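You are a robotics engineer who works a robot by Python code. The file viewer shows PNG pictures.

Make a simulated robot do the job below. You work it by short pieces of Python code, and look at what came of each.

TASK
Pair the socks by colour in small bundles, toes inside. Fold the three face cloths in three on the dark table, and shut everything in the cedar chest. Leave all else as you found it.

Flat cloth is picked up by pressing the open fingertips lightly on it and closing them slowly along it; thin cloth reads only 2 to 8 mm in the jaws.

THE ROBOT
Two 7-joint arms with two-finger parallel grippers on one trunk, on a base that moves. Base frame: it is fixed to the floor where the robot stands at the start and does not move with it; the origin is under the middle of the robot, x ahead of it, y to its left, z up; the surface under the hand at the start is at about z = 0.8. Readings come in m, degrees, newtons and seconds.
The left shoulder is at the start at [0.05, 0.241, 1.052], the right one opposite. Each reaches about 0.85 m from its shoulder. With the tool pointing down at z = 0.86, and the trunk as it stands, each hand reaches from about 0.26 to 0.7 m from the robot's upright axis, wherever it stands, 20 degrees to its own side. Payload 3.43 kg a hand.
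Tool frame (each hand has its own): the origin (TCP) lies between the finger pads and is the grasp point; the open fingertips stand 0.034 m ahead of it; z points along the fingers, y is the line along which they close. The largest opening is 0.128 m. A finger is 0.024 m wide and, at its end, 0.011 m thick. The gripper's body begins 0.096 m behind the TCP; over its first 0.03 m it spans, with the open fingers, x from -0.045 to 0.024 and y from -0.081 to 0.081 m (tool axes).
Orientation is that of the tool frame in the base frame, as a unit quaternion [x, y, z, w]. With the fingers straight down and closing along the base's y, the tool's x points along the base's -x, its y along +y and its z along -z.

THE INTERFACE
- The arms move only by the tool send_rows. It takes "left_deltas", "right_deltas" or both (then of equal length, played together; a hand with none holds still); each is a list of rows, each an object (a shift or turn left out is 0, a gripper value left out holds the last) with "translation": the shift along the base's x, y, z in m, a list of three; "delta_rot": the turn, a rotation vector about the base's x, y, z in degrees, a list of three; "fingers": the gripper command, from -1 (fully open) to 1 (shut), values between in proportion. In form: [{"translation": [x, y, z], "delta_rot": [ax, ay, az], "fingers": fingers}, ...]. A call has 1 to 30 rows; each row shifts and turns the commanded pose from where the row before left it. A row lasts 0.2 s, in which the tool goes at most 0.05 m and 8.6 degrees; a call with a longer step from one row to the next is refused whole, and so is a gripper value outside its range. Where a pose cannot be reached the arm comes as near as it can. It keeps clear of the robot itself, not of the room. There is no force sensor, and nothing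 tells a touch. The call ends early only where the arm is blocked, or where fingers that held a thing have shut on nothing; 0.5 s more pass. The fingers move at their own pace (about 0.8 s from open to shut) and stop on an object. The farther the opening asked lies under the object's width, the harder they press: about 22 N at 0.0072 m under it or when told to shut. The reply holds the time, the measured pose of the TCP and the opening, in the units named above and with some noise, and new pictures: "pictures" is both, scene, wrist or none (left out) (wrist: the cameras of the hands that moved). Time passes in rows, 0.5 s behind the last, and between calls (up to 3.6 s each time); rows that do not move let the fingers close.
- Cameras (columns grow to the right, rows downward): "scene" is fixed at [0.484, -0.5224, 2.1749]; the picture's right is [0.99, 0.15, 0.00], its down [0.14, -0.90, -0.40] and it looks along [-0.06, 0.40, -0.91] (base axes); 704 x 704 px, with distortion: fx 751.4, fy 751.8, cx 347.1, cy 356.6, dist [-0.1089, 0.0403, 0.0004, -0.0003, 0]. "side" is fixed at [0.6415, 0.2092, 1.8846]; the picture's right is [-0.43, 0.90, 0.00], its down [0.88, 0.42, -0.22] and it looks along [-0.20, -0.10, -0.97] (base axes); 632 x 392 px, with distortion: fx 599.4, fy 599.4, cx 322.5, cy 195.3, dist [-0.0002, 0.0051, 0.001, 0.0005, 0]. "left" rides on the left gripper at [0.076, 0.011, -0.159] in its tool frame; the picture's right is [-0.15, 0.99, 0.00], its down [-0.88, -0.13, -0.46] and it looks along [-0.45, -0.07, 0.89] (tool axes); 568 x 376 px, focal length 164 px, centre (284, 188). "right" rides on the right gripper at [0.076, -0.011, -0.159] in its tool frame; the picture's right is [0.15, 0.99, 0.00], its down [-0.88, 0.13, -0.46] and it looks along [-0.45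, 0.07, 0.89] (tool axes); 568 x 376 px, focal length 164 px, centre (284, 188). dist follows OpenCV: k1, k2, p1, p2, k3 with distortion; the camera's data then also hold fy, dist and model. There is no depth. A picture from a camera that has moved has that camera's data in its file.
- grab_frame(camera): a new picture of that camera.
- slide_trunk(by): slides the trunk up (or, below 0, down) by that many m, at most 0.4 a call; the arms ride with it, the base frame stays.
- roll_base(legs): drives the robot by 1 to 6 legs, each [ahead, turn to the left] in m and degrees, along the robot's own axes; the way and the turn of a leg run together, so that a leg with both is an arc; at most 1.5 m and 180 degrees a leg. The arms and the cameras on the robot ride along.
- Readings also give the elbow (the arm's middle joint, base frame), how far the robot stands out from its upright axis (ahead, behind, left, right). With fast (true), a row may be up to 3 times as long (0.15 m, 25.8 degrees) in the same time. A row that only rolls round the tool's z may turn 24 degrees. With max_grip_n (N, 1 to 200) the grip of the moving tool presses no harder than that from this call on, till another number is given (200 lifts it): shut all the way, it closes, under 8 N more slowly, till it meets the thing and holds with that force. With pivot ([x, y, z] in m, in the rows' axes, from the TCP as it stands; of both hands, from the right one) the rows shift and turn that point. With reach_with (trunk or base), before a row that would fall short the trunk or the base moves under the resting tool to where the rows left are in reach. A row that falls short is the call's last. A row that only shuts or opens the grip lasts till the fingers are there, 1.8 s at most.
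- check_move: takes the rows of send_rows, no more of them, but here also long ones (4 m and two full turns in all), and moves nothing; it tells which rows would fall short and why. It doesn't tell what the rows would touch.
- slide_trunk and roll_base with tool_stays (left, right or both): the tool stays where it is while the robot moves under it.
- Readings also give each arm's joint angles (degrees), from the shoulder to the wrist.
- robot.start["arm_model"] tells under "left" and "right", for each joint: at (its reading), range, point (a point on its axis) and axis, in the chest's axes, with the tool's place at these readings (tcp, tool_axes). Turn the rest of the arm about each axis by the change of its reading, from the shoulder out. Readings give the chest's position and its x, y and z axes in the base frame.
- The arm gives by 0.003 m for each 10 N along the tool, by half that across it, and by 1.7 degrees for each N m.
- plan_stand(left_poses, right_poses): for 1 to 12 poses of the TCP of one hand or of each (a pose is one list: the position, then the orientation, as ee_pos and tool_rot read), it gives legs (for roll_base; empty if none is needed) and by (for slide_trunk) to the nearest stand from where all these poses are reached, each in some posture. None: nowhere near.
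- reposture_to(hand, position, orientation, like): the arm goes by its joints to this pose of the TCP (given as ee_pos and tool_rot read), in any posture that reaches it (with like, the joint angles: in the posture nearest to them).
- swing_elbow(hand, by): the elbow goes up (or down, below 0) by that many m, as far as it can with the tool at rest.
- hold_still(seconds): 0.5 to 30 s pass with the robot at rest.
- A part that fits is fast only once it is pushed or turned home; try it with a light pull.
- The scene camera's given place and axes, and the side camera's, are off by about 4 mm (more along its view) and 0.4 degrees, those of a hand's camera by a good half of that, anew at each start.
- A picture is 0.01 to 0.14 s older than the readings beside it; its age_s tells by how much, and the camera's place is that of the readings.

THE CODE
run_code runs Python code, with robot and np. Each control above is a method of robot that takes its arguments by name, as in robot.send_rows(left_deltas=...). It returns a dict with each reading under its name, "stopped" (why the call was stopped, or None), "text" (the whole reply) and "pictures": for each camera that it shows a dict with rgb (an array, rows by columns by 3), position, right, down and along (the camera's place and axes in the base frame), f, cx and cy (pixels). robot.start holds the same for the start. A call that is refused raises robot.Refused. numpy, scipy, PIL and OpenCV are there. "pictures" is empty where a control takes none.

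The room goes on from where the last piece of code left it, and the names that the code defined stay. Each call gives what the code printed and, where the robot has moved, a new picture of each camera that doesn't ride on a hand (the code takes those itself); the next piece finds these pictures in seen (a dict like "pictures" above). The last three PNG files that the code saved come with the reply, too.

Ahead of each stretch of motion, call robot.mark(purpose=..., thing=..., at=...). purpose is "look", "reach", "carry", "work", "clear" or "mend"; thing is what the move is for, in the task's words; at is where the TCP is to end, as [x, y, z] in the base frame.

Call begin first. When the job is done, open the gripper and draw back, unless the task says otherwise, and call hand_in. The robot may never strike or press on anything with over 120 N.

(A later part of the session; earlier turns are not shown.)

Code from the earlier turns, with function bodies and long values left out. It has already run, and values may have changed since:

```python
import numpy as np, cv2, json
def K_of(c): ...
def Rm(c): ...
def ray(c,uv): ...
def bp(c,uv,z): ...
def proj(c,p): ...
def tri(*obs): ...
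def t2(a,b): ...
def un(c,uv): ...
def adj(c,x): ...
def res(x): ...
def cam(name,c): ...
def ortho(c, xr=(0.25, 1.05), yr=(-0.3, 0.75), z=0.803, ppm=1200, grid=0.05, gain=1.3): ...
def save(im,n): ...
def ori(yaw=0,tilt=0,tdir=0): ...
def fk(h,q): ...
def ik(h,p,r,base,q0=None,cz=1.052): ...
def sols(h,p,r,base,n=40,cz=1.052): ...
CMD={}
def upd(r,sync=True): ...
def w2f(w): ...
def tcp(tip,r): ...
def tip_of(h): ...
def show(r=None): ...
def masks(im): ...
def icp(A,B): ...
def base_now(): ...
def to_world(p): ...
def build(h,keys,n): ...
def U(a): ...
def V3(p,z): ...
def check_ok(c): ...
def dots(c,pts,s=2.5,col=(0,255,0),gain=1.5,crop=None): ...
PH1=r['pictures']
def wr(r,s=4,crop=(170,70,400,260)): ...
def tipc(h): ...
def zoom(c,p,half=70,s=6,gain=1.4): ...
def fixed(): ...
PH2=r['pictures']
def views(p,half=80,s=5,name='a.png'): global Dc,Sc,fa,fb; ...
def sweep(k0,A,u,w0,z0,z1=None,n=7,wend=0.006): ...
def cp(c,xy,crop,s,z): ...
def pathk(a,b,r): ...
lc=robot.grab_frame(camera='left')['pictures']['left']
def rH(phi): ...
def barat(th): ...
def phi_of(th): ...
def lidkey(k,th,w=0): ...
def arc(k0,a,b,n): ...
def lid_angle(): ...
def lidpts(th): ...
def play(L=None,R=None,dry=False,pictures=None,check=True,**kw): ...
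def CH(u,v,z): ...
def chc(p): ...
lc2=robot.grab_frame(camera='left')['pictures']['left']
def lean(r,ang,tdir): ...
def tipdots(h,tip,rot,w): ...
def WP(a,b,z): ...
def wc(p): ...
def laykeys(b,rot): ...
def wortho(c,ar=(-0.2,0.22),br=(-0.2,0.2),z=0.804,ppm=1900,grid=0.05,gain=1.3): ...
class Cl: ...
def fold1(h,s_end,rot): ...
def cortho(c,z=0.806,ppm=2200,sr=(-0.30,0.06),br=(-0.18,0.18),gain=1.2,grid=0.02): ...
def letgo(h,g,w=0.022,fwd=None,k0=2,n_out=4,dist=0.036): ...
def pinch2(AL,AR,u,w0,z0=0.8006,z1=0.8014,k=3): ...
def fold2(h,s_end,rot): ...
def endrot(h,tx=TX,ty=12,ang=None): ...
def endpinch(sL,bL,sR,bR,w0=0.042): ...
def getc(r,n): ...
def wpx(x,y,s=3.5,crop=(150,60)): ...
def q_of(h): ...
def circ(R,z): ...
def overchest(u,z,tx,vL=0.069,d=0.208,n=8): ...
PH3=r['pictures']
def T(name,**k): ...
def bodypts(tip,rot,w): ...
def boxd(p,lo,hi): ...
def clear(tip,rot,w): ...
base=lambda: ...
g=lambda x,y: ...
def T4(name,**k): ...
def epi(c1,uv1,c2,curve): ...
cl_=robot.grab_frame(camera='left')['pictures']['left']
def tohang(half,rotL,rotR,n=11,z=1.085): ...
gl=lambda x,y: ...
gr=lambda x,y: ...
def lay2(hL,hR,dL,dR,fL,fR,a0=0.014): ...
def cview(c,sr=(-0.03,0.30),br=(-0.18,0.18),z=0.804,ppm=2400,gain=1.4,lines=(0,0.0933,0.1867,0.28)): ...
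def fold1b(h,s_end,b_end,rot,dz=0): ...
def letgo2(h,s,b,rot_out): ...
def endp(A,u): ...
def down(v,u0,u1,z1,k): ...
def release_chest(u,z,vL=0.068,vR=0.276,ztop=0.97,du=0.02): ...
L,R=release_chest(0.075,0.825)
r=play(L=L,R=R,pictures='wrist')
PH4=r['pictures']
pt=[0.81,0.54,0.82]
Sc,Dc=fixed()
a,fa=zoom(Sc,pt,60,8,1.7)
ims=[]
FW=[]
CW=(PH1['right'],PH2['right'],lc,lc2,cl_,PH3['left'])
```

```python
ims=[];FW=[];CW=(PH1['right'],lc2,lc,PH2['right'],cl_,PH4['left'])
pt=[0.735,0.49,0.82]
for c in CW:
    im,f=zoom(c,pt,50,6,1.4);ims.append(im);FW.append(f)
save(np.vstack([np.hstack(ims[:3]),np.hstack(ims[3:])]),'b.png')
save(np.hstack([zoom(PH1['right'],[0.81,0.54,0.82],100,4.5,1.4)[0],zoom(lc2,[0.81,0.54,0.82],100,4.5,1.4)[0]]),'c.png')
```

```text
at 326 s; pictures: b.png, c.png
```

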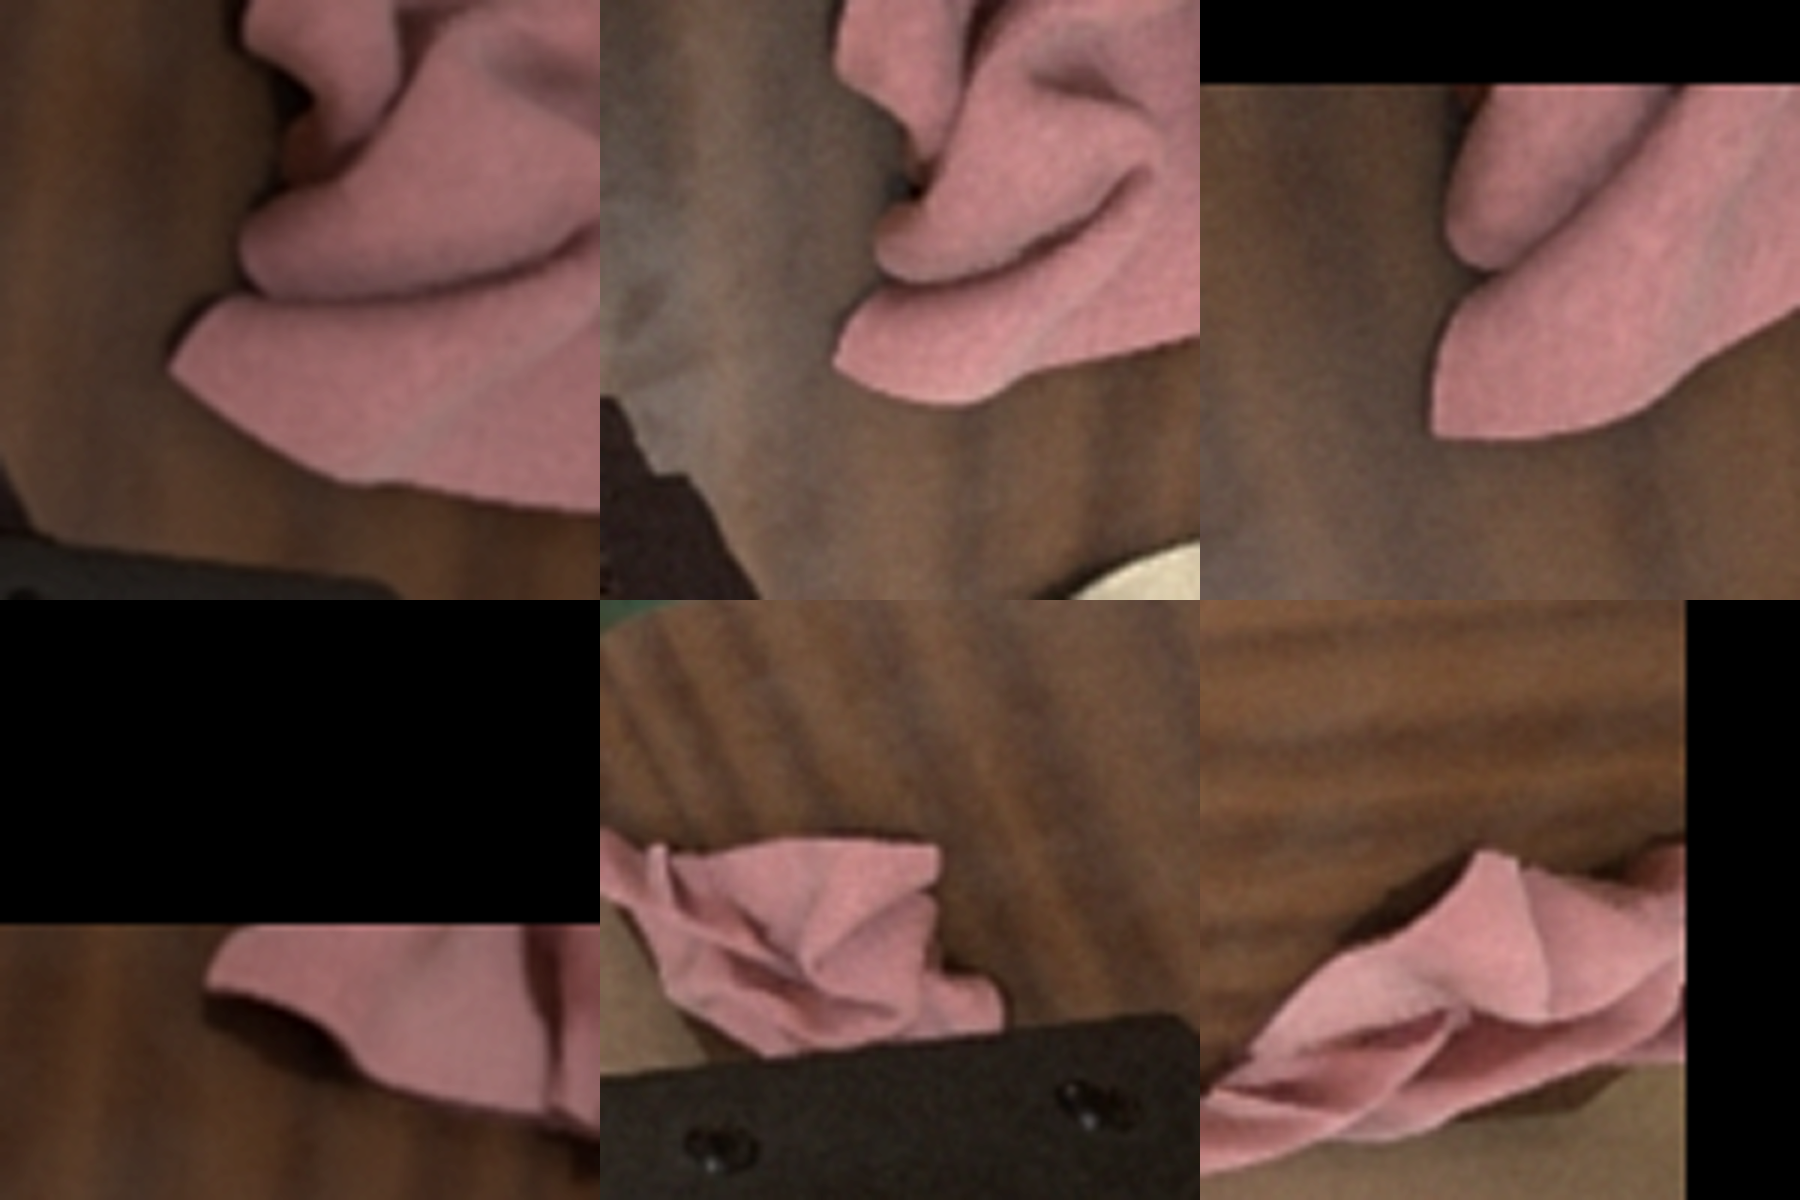

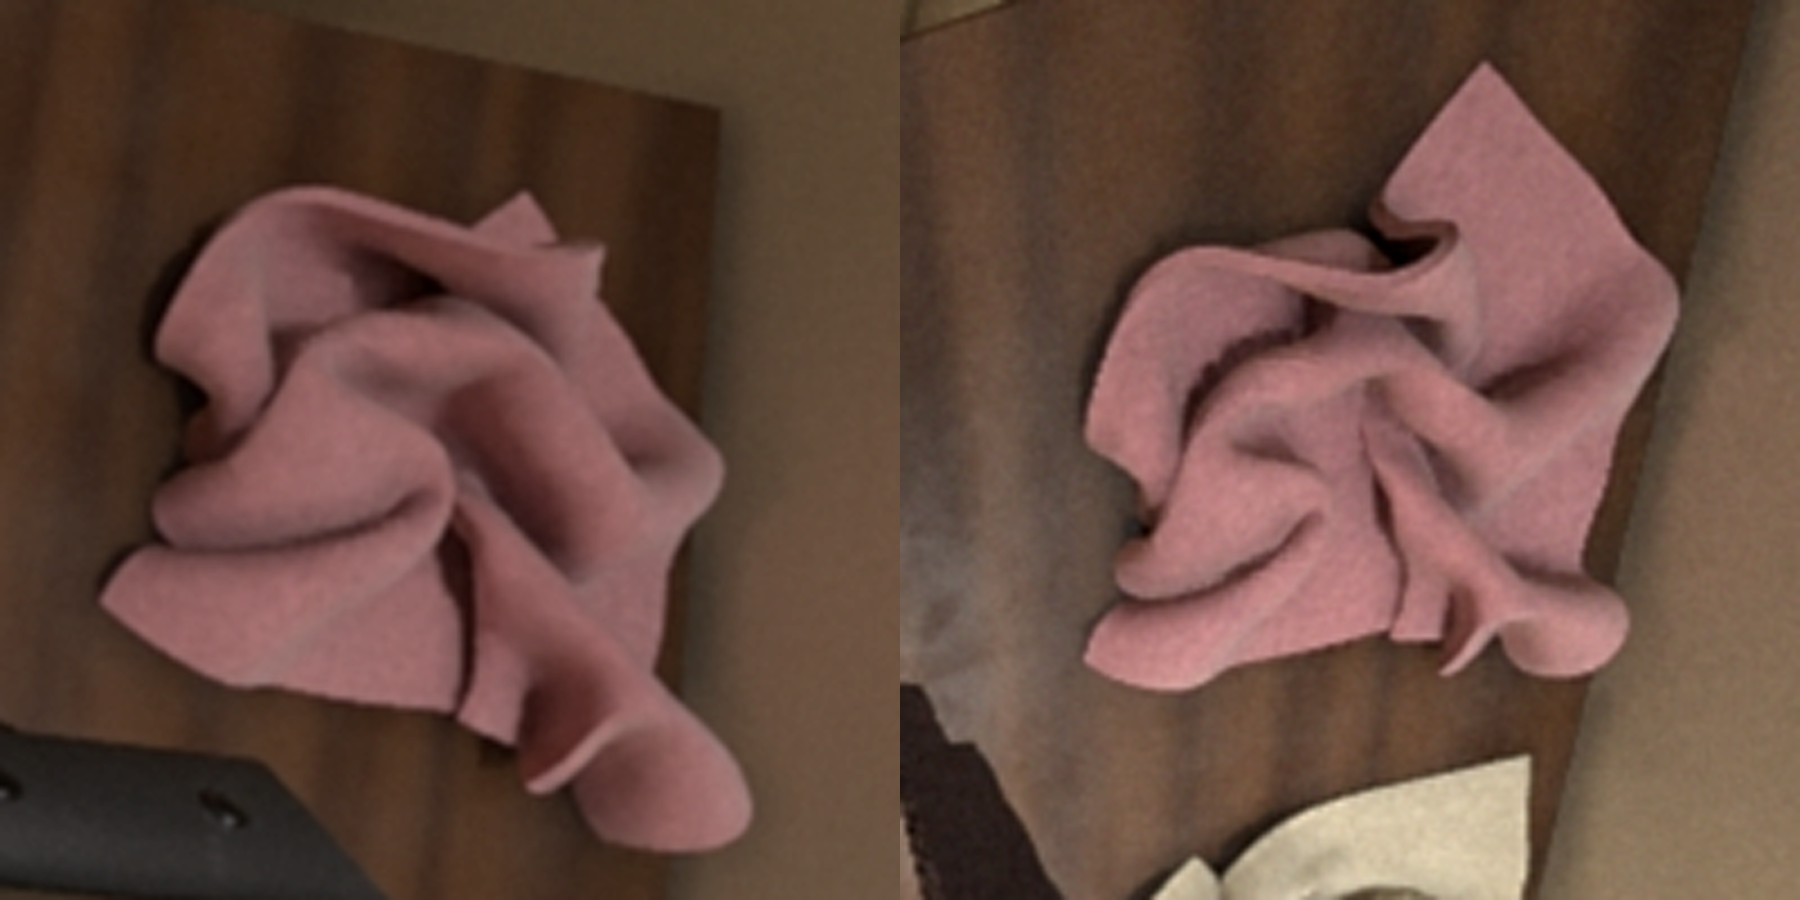

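```python
off6=[(0,0),(600,0),(1200,0),(0,600),(600,600),(1200,600)]
def o6(i,x,y): return (CW[i],FW[i](x-off6[i][0],y-off6[i][1]))
tP=tri(o6(0,167,370),o6(1,833,362),o6(2,1433,436),o6(3,206,988),o6(4,940,846),(Sc,fa(128,668)));print(tP)
P1=tP[0]
# right-hand edge (towards the far right corner)
cur=[FW[3](x,y-600) for x,y in[(206,988),(260,997),(310,1015),(345,1045),(370,1075),(430,1095),(540,1115)]]
for p in[(1470,438),(1520,438),(1580,428),(1640,404),(1690,366),(1760,328)]: print('edge R',epi(*o6(2,*p),CW[3],cur))
cur=[FW[1](x-600,y) for x,y in[(833,362),(842,330),(862,303),(888,283)]]
for p in[(180,345),(200,318),(228,296)]: print('edge L',epi(*o6(0,*p),CW[1],cur))
cur=[FW[2](x-1200,y) for x,y in[(1433,436),(1435,380),(1445,335),(1465,295),(1495,275)]]
for p in[(180,345),(200,318),(228,296)]: print('edge L',epi(*o6(0,*p),CW[2],cur))
print('lobe',tri(o6(0,242,245),o6(1,876,245),o6(2,1447,225)))
```

```text
(array([0.7169, 0.4708, 0.8044]), [0.0025, 0.0016, 0.0032, 0.0011, 0.0034, 0.0022])
edge R (array([0.7265, 0.4685, 0.8079]), 0.0002)
edge R (array([0.736 , 0.4634, 0.8121]), 0.0001)
edge R (array([0.7488, 0.4595, 0.8141]), 0.0)
edge R (array([0.765 , 0.4583, 0.8101]), 0.0001)
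edge R (array([0.7814, 0.461 , 0.8027]), 0.0001)
edge R (array([0.7978, 0.4616, 0.8021]), 0.0002)
edge L (array([0.7229, 0.4759, 0.7966]), 0.0)
edge L (array([0.7201, 0.4823, 0.8065]), 0.0002)
edge L (array([0.7152, 0.4867, 0.8218]), 0.0)
edge L (array([0.7245, 0.4762, 0.794 ]), 0.0001)
edge L (array([0.7242, 0.4833, 0.8001]), 0.0001)
edge L (array([0.7241, 0.4889, 0.8088]), 0.0)
lobe (array([0.7323, 0.5069, 0.8003]), [0.0032, 0.001, 0.004])
at 326 s; pictures: none, as the robot has not moved
```

```python
ch=72;uA=-U(ch);eP=U(ch-90)
rotP=lean(ori(ch-90,6,ch-90),12,ch)
w0=0.036
Pe=P1+eP*0.019
Ain=V3(Pe+uA*(0.007-w0),0)
tipP=V3(Ain+uA*w0/2,0.805)
pre=tipP-rotP.apply([0,0,1])*0.05
print(tipP,ik('left',tcp(tipP,rotP),rotP,base(),q0=q_of('left'))[:3])
robot.mark(purpose='reach',thing='pink face cloth',at=tcp(tipP,rotP).tolist())
L=[(3,np.array([0.565,-0.09,0.975]),None,0.032),(13,np.array([0.69,0.35,0.915]),None,w0),(17,pre,rotP,w0)]
R=[(10,np.array([0.485,-0.25,0.995]),ori(-153,32,24),0.05)]
r=play(L=L,R=R,pictures='wrist');show()
PA=r['pictures'];c=PA['left']
save(dots(c,tipdots('left',tipP,rotP,w0)+[P1],s=5,crop=(150,70,420,250),col=(0,255,0),gain=1.4),'b.png')
views(P1,half=60,s=6)
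```

```text
[0.7384 0.4754 0.805 ] (array([ 101.9872,   85.861 , -100.1177,   82.7933,   78.5765,  -86.0658,    0.4454]), np.float64(0.00036237430129247), np.float64(0.00018141998600364493))
left tip [0.73   0.4667 0.8536] w 0.0354 err mm [-0.  -0.5 -0. ] q [107.  86. -97.  85.  78. -95.   0.] elb [0.404, 0.507, 1.063]
right tip [ 0.4848 -0.2504  0.9953] w 0.0496 err mm [-0.2 -0.4  0.3] q [ 134.   54. -107.  119.  -68.   65.   15.] elb [0.115, -0.487, 1.187]
t 330.5 stopped None base [0.1132, 0.0345, -22.0] chest [0.1141, 0.0324, 1.0528]
at 330 s; pictures: scene, side, b.png, a.png
```

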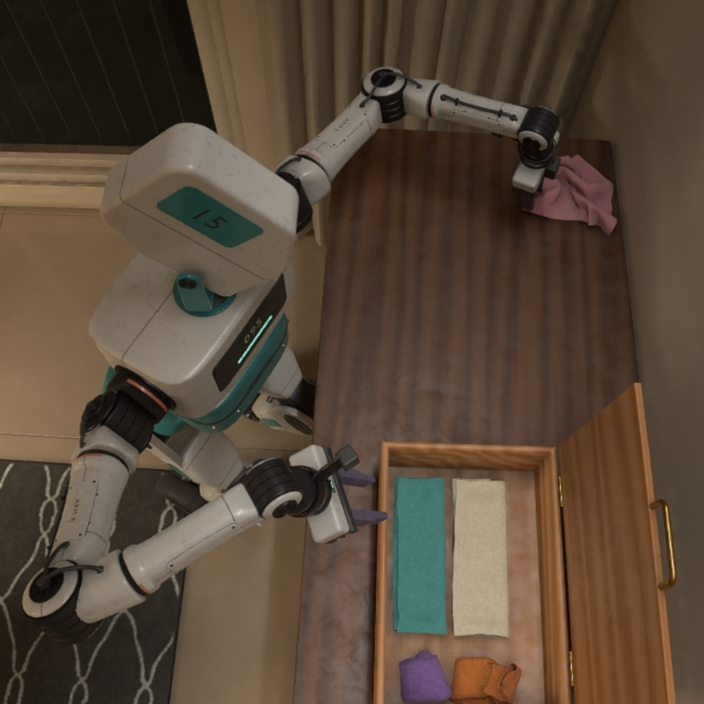

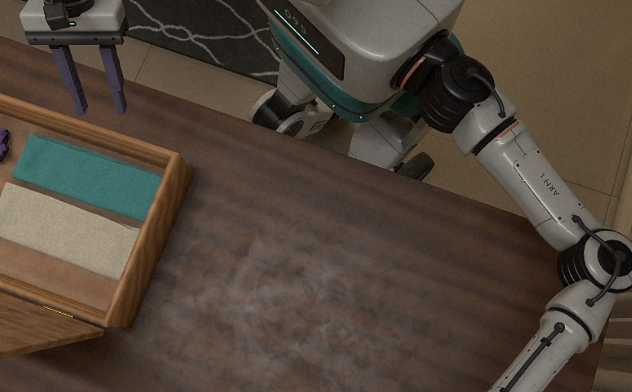

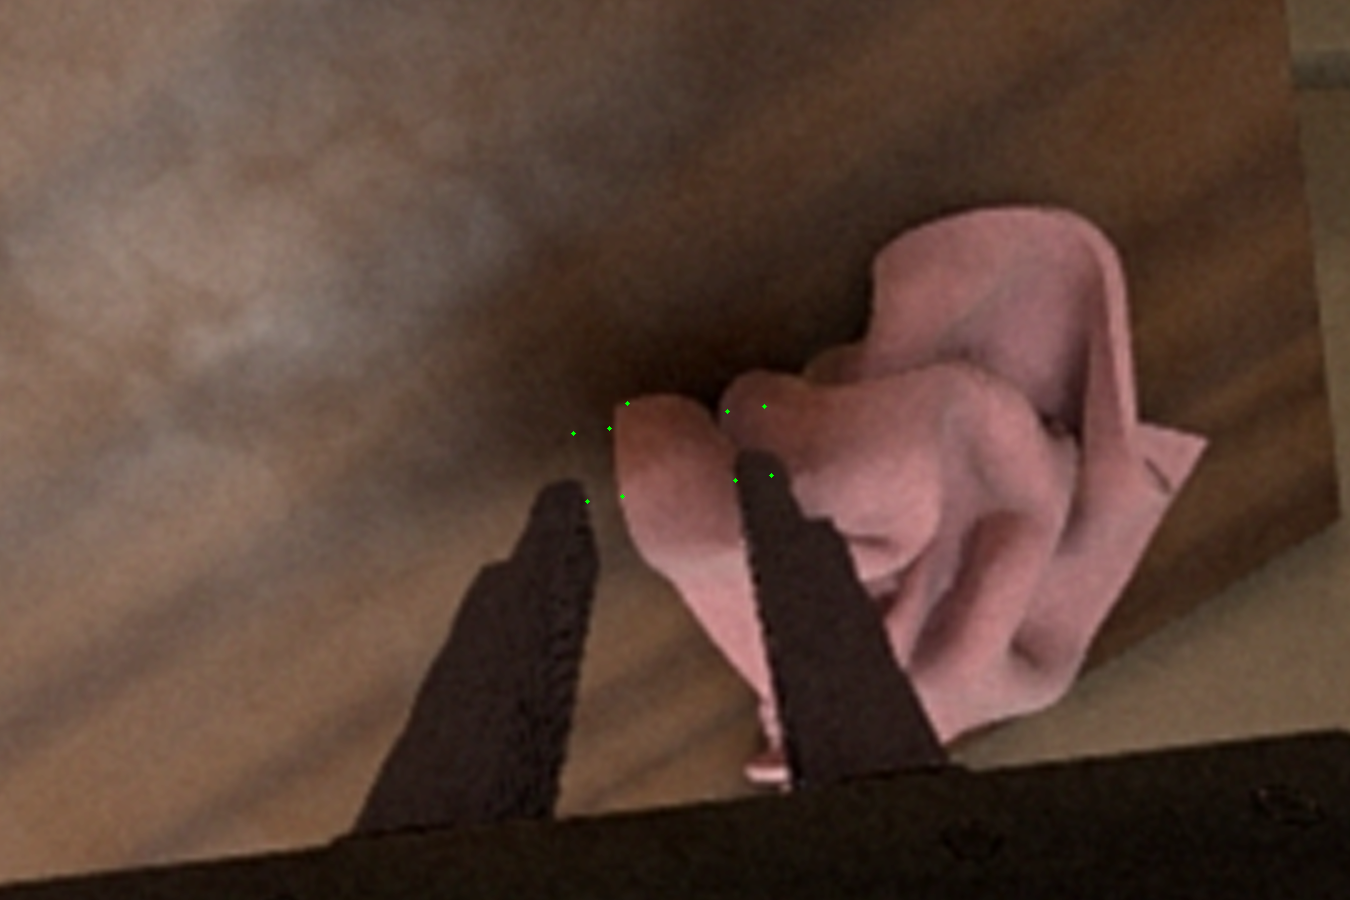

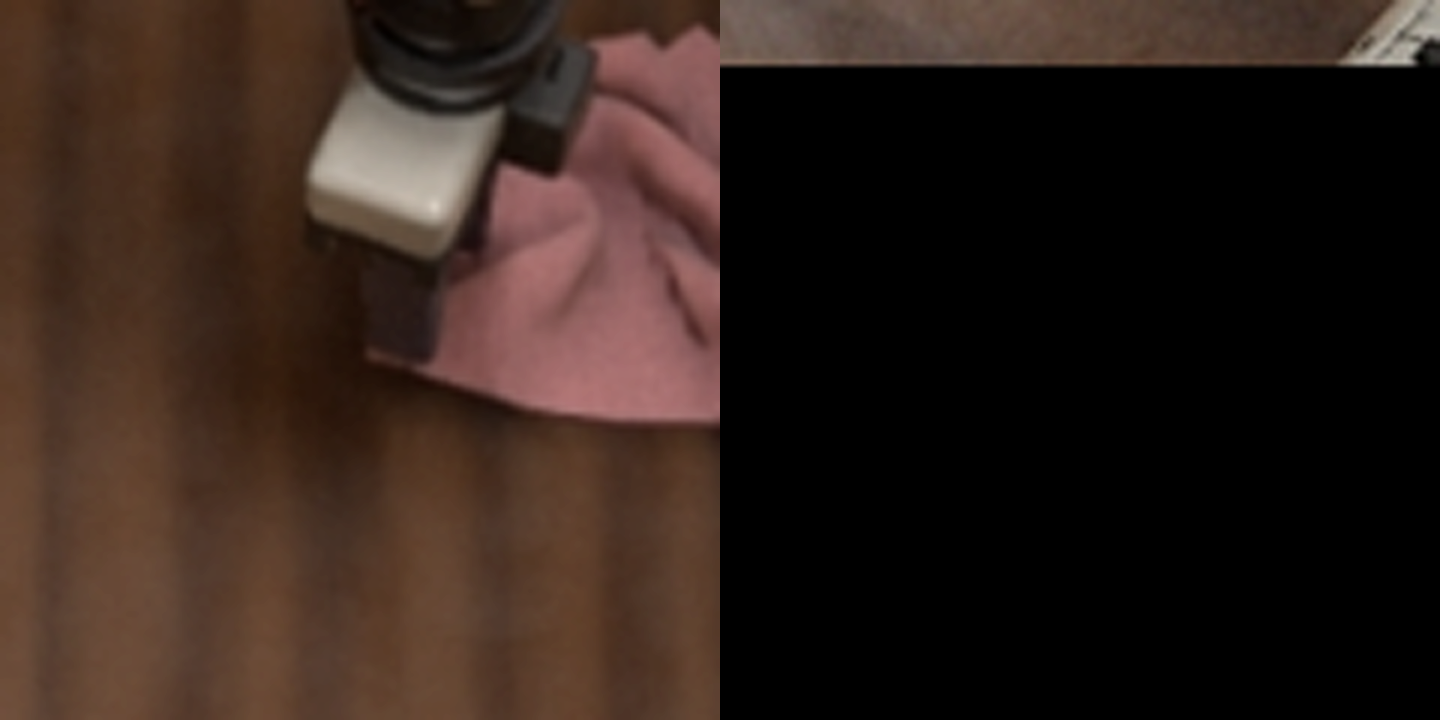

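```python
w0=0.032
Ain=V3(Ain+uA*0.0085-eP*0.001,0)
tipP=V3(Ain+uA*w0/2,0.8035)
r=play(L=[(2,tipP-rotP.apply([0,0,1])*0.02+uA*0.002,None,w0),(4,tipP,None,w0)],pictures='wrist');show()
save(dots(r['pictures']['left'],None,s=6,crop=(190,80,390,230),gain=1.6),'b.png')
```

```text
left tip [0.7351 0.4673 0.8067] w 0.0326 err mm [-0.1 -2.2  3.2] q [101.  86. -99.  84.  78. -87.   1.] elb [0.404, 0.507, 1.058]
right tip [ 0.4842 -0.2509  0.9955] w 0.0496 err mm [-0.8 -0.9  0.5] q [ 134.   54. -107.  119.  -68.   65.   15.] elb [0.115, -0.487, 1.187]
t 331.5 stopped None base [0.1132, 0.0345, -22.0] chest [0.1135, 0.0318, 1.0529]
at 332 s; pictures: scene, side, b.png
```

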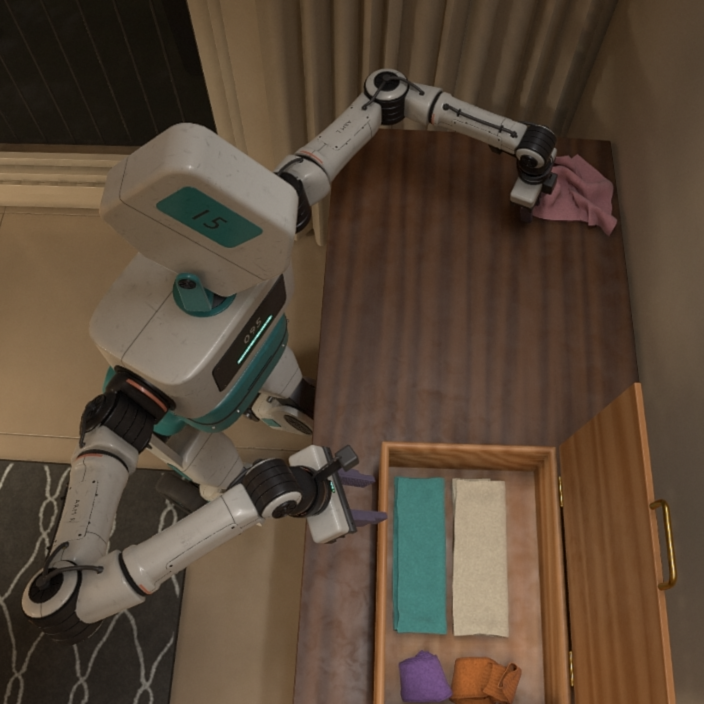

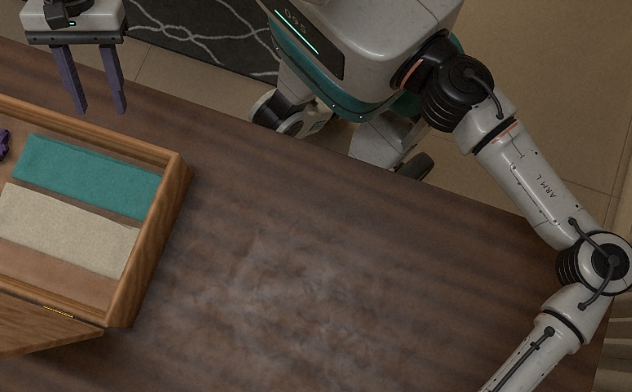

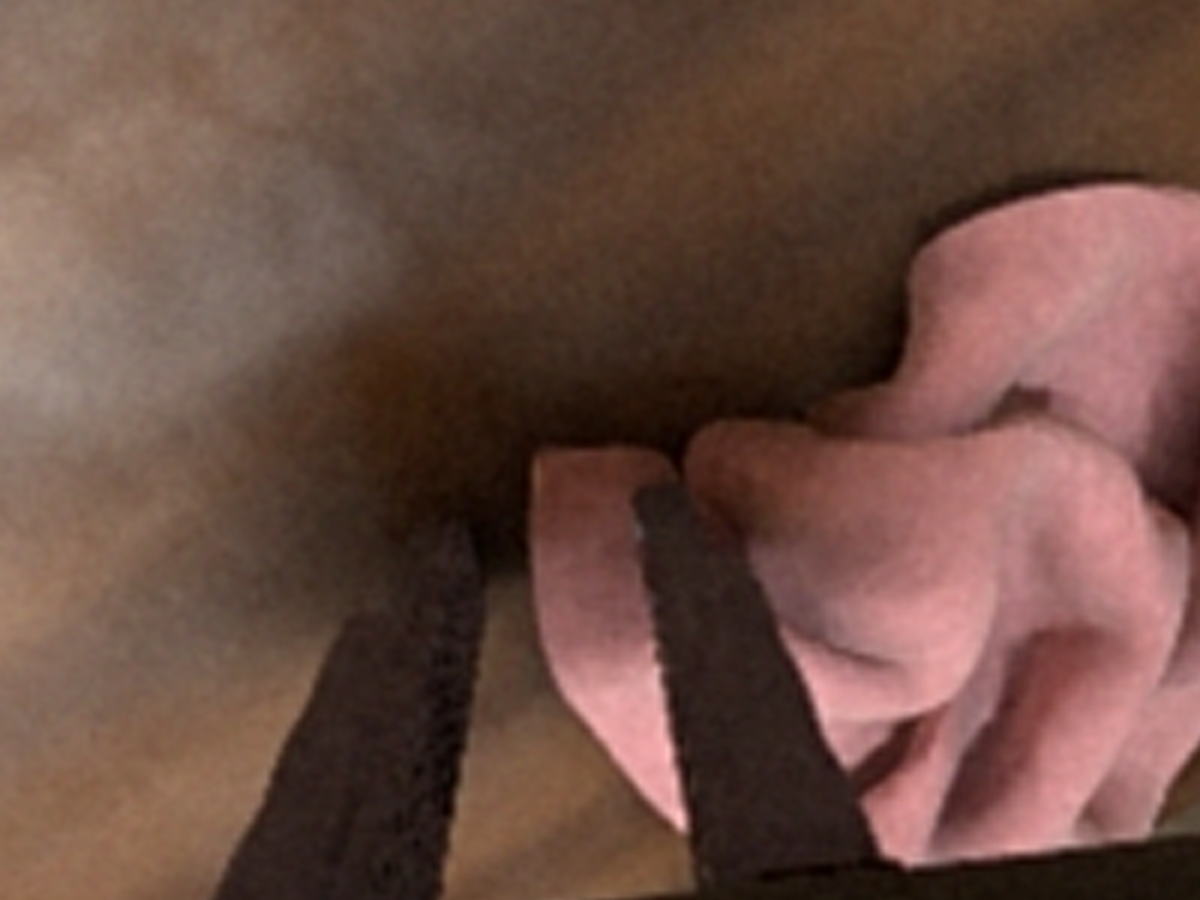

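```python
r=play(L=sweep(0,Ain-uA*0.003,uA,w0,0.8048,0.8025,n=5,wend=0.005),pictures='wrist');show()
save(dots(r['pictures']['left'],None,s=6,crop=(190,80,390,230),gain=1.6),'b.png')
```

```text
left tip [0.7405 0.4832 0.8042] w 0.002 err mm [-0.  -1.8  1.7] q [101.  86. -99.  81.  79. -85.  -2.] elb [0.404, 0.5079, 1.057]
right tip [ 0.4845 -0.2507  0.9953] w 0.0496 err mm [-0.5 -0.7  0.3] q [ 134.   54. -107.  119.  -68.   65.   15.] elb [0.115, -0.487, 1.187]
t 333.1 stopped None base [0.1132, 0.0345, -22.0] chest [0.1138, 0.032, 1.0528]
at 333 s; pictures: scene, side, b.png
```

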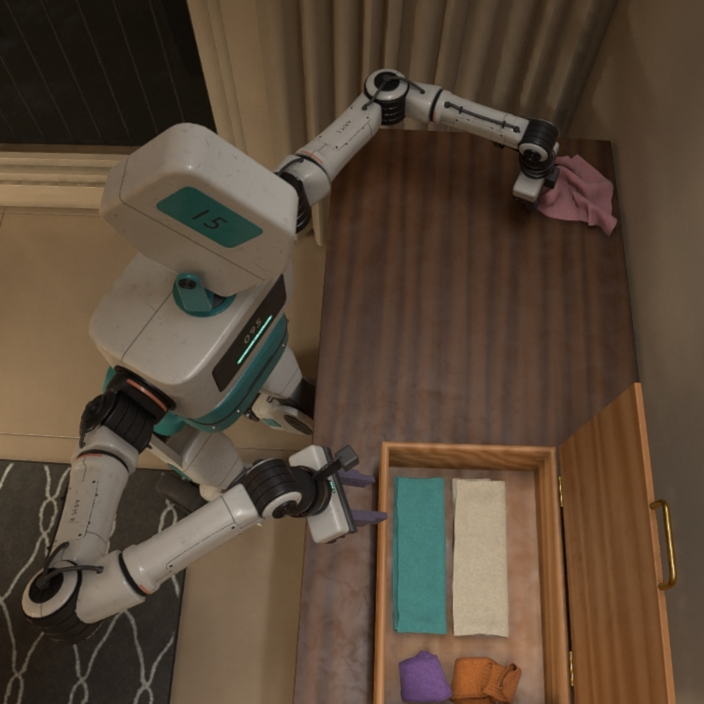

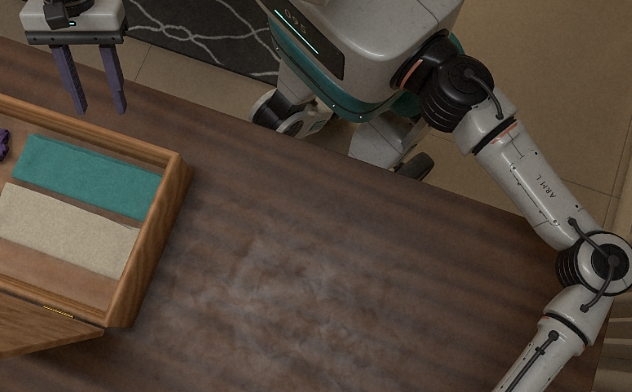

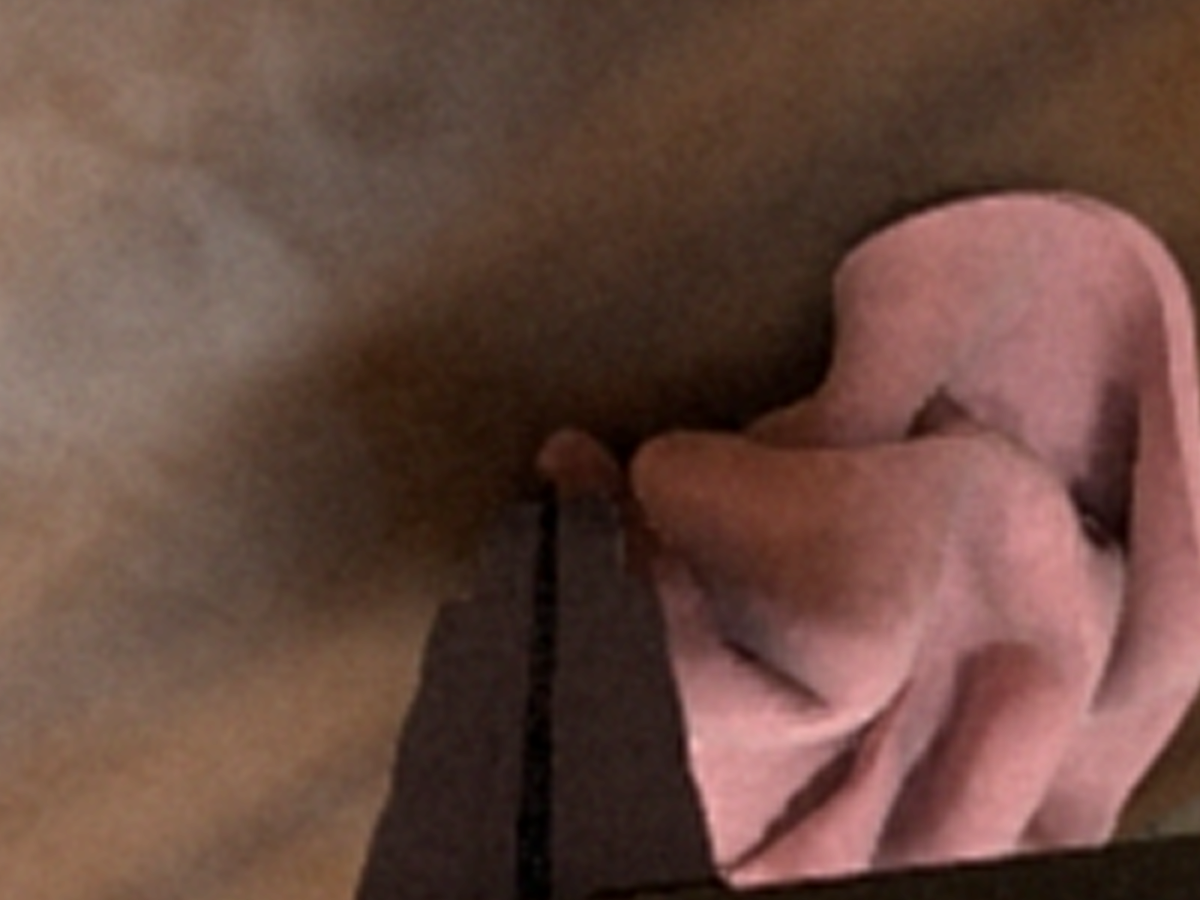

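```python
t0=tipc('left')
robot.mark(purpose='work',thing='pink face cloth',at=tcp([0.70,0.06,1.13],ori(-60,45,-25)).tolist())
r=play(L=[(1,t0+np.array([-0.001,-0.001,0.008]),None,0),(4,t0+np.array([-0.012,-0.018,0.05]),None,0)],pictures='wrist');show()
views(tipc('left'),half=40,s=10)
save(dots(r['pictures']['left'],None,s=6,crop=(190,80,390,230),gain=1.8),'b.png')
```

```text
STOPPED time_s: 334.0
left_ee_pos: [0.7275, 0.4694, 0.8678]
left_tool_rot: [0.162, 0.98, 0.094, 0.069]
left_width: 0.0
left_joint angles: [102.9, 86.7, -95.7, 83.8, 78.0, -91.2, -0.7]
left_elbow: [0.401, 0.509, 1.059]
right_ee_pos: [0.4682, -0.2578, 1.0242]
right_tool_rot: [0.935, 0.225, 0.271, -0.049]
right_width: 0.0496
right_joint angles: [134.4, 54.0, -107.3, 118.5, -68.1, 64.6, 14.6]
right_elbow: [0.115, -0.487, 1.187]
left joints allow a turn about the tool's z of: [170.0, -170.0]
trunk travel left (down, up): [-0.224, 0.177]
robot x, y, heading: [0.1132, 0.0345, -22.0]
stands out: [0.48, 0.28, 0.68, 0.55]
chest position: [0.114, 0.0323, 1.0528]
chest axes: [[0.927, -0.375, 0.0001], [0.375, 0.927, 0.0001], [-0.0002, -0.0001, 1.0]]
stopped in row 3 (left hand): the held thing left the tool; the commanded pose is now the measured one
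left tip [0.7331 0.4749 0.8347] w 0.0 err mm [  4.6   7.8 -17.8] q [103.  87. -96.  84.  78. -91.  -1.] elb [0.401, 0.509, 1.059]
right tip [ 0.4847 -0.2505  0.9954] w 0.0496 err mm [-0.3 -0.5  0.4] q [ 134.   54. -107.  118.  -68.   65.   15.] elb [0.115, -0.487, 1.187]
t 334.0 stopped stopped in row 3 (left hand): the held thing left the tool; the commanded pose is now the measured one base [0.1132, 0.0345, -22.0] chest [0.114, 0.0323, 1.0528]
Traceback (most recent call last):
  File "code124", line 3, in <module>
    r=play(L=[(1,t0+np.array([-0.001,-0.001,0.008]),None,0),(4,t0+np.array([-0.012,-0.018,0.05]),None,0)],pictures='wrist');show()
  File "code48", line 26, in play
    print('STOPPED',r['text']);show();upd(r);raise RuntimeError('stopped')
                                             ^^^^^^^^^^^^^^^^^^^^^^^^^^^^^
RuntimeError: stopped
at 334 s; pictures: scene, side
```

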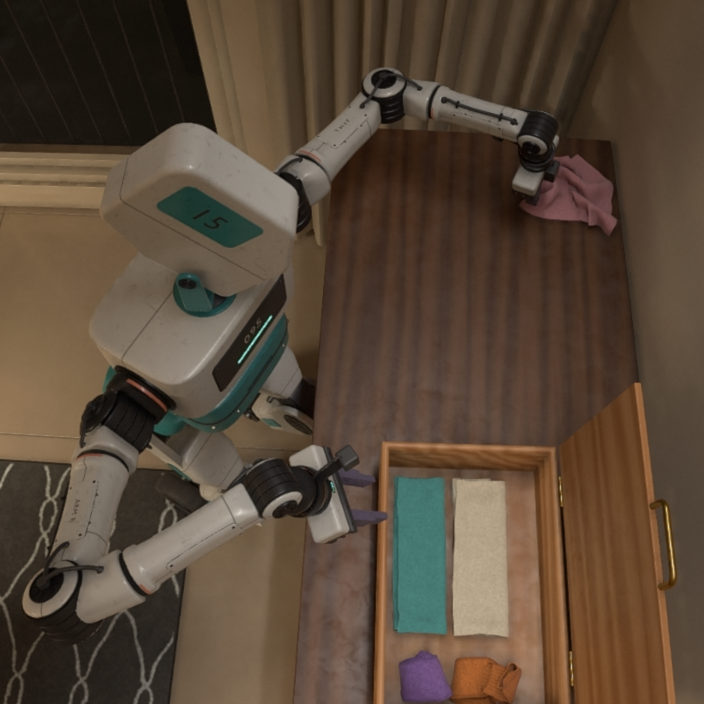

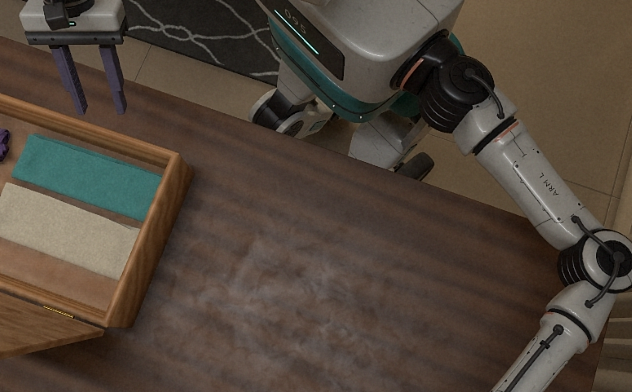

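```python
c=robot.grab_frame(camera='left')['pictures']['left'];Sc,Dc=fixed()
a,fa=zoom(Sc,P1,40,10,1.8)
b=dots(c,None,s=5,crop=(200,70,380,230),gain=1.8)
save(np.hstack([a,b]),'a.png')
```

```text
at 334 s; pictures: a.png
```

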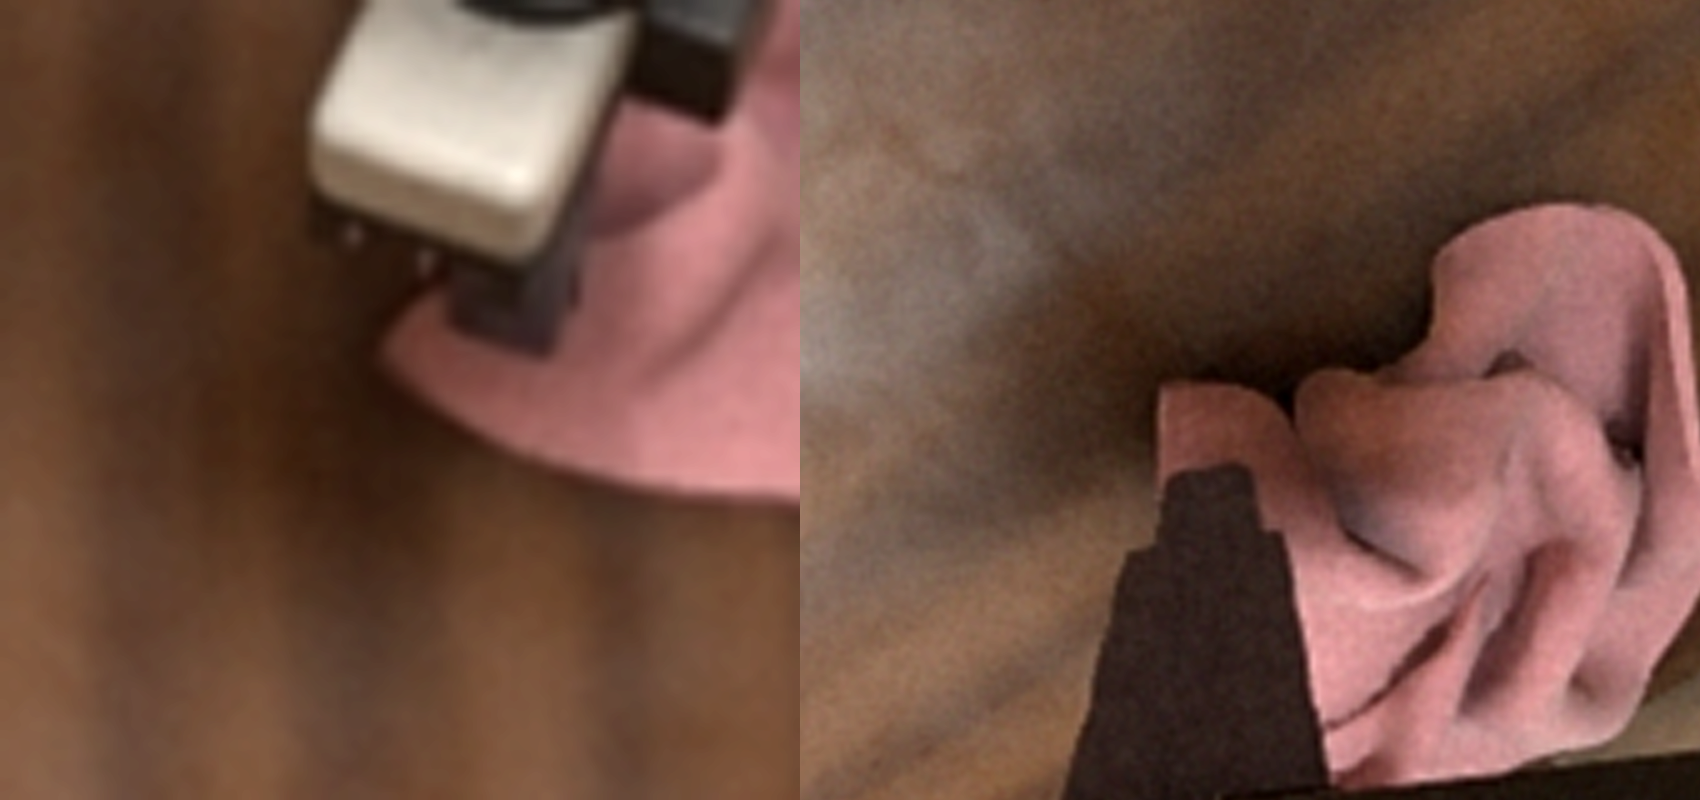

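```python
g=lambda x,y:wpx(x-800,y,5,(200,70))
tP=tri((Sc,fa(378,352)),(c,g(1160,383)));print(tP)
P1b=tP[0]
o=np.array(c['position']);d=np.ravel(ray(c,g(1160,383)));P1b=o+d*np.dot(P1b-o,d);print(P1b)
w0=0.033
rotP=lean(ori(ch-90,4,ch-90),4,ch)
Ain=V3(P1b+eP*0.017+uA*(0.006-w0),0)
tipP=V3(Ain+uA*w0/2,0.8008)
save(dots(c,tipdots('left',tipP,rotP,w0),s=5,crop=(200,70,380,230),gain=1.8),'a.png')
```

```text
(array([0.7057, 0.478 , 0.8108]), [0.0018, 0.0018])
[0.7041 0.4776 0.8102]
at 334 s; pictures: a.png
```

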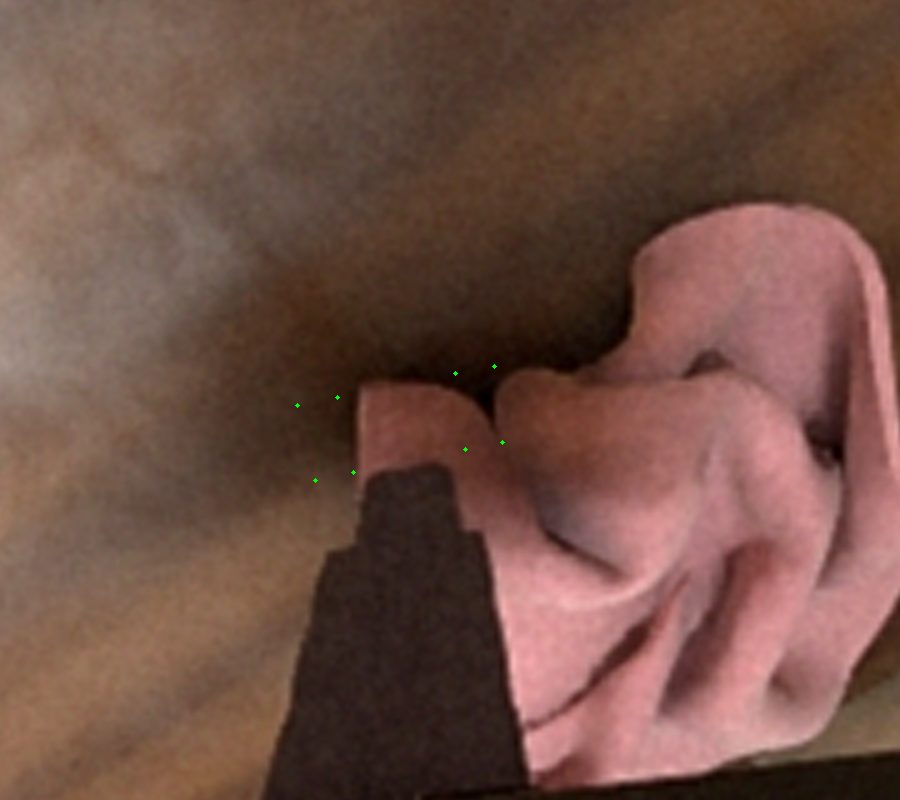

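```python
ch=59;uA=-U(ch);eP=U(ch-90)
w0=0.034
rotP=lean(ori(ch-90,4,ch-90),4,ch)
Ain=V3(P1b+eP*0.020+uA*(0.0065-w0),0)
tipP=V3(Ain+uA*w0/2,0.8008)
robot.mark(purpose='mend',thing='pink face cloth',at=tcp(tipP,rotP).tolist())
r=play(L=[(3,V3(tipP,0.835),rotP,w0),(5,V3(tipP,0.815),rotP,w0),(7,tipP,None,w0)],pictures='wrist');show()
save(dots(r['pictures']['left'],None,s=6,crop=(190,80,390,230),gain=1.8),'b.png')
```

```text
left tip [0.7268 0.4761 0.8029] w 0.034 err mm [ 0.  -0.4  2.1] q [ 99.  86. -96.  76.  87. -87. -20.] elb [0.402, 0.508, 1.057]
right tip [ 0.4844 -0.2507  0.9955] w 0.0496 err mm [-0.3 -0.2  0.1] q [ 134.   54. -107.  119.  -68.   65.   15.] elb [0.115, -0.487, 1.187]
t 335.7 stopped None base [0.1132, 0.0345, -22.0] chest [0.1136, 0.0321, 1.0529]
at 336 s; pictures: scene, side, b.png
```

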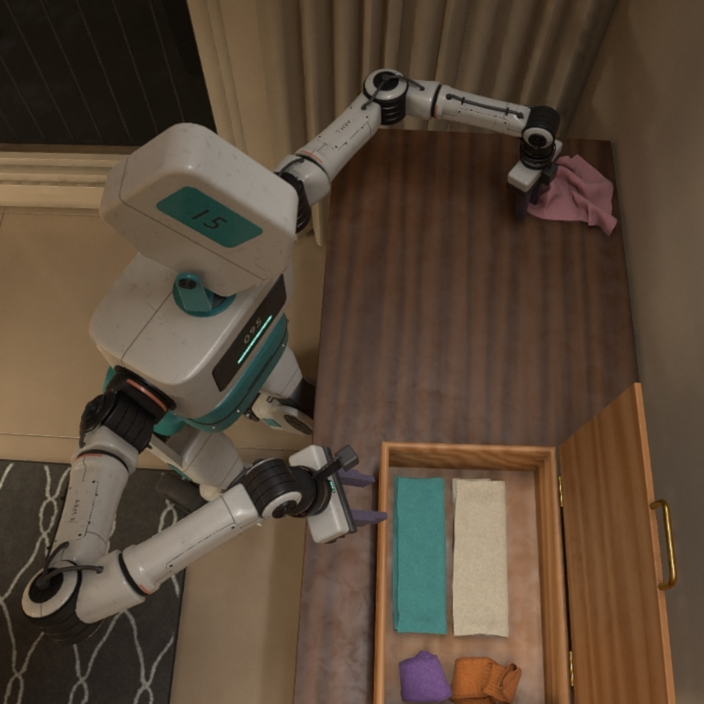

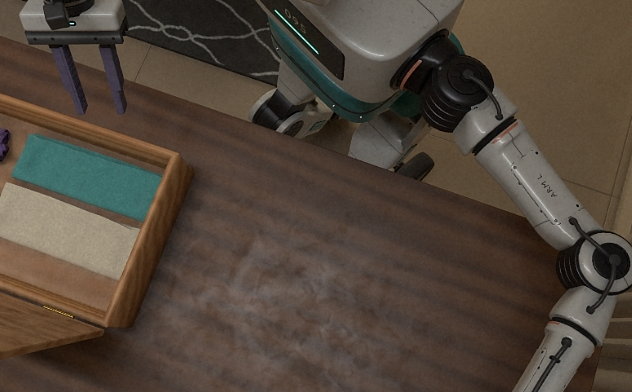

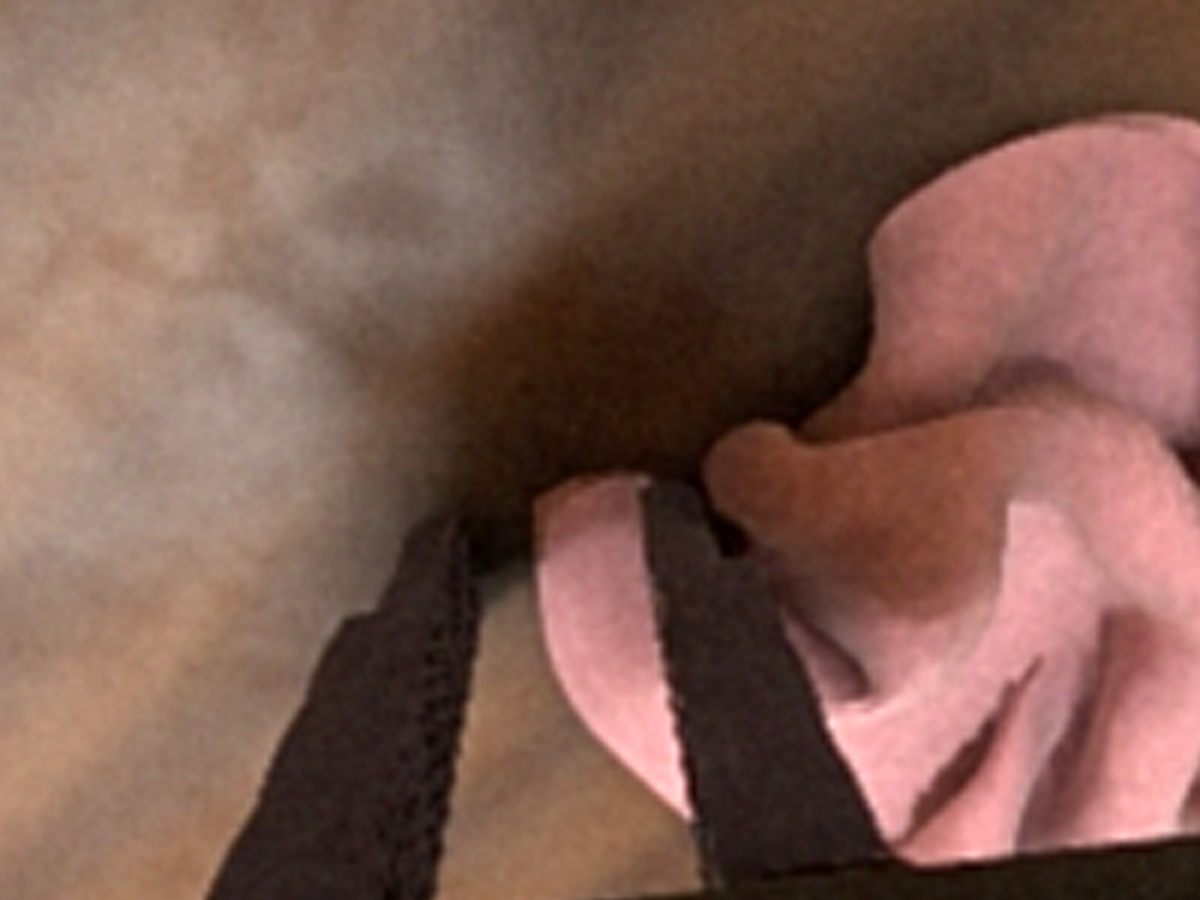

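```python
r=play(L=sweep(0,Ain,uA,w0,0.8006,0.8012,n=5,wend=0.005),pictures='wrist');show()
save(dots(r['pictures']['left'],None,s=6,crop=(190,80,390,230),gain=1.8),'b.png')
```

```text
left tip [0.7345 0.4869 0.8036] w 0.0031 err mm [ 0.3 -1.8  2.4] q [ 98.  85. -96.  71.  88. -87. -23.] elb [0.408, 0.505, 1.057]
right tip [ 0.4843 -0.2508  0.9953] w 0.0496 err mm [-0.4 -0.3 -0.1] q [ 134.   54. -107.  119.  -68.   65.   15.] elb [0.115, -0.487, 1.187]
t 337.5 stopped None base [0.1132, 0.0345, -22.0] chest [0.1135, 0.0319, 1.0528]
at 338 s; pictures: scene, side, b.png
```

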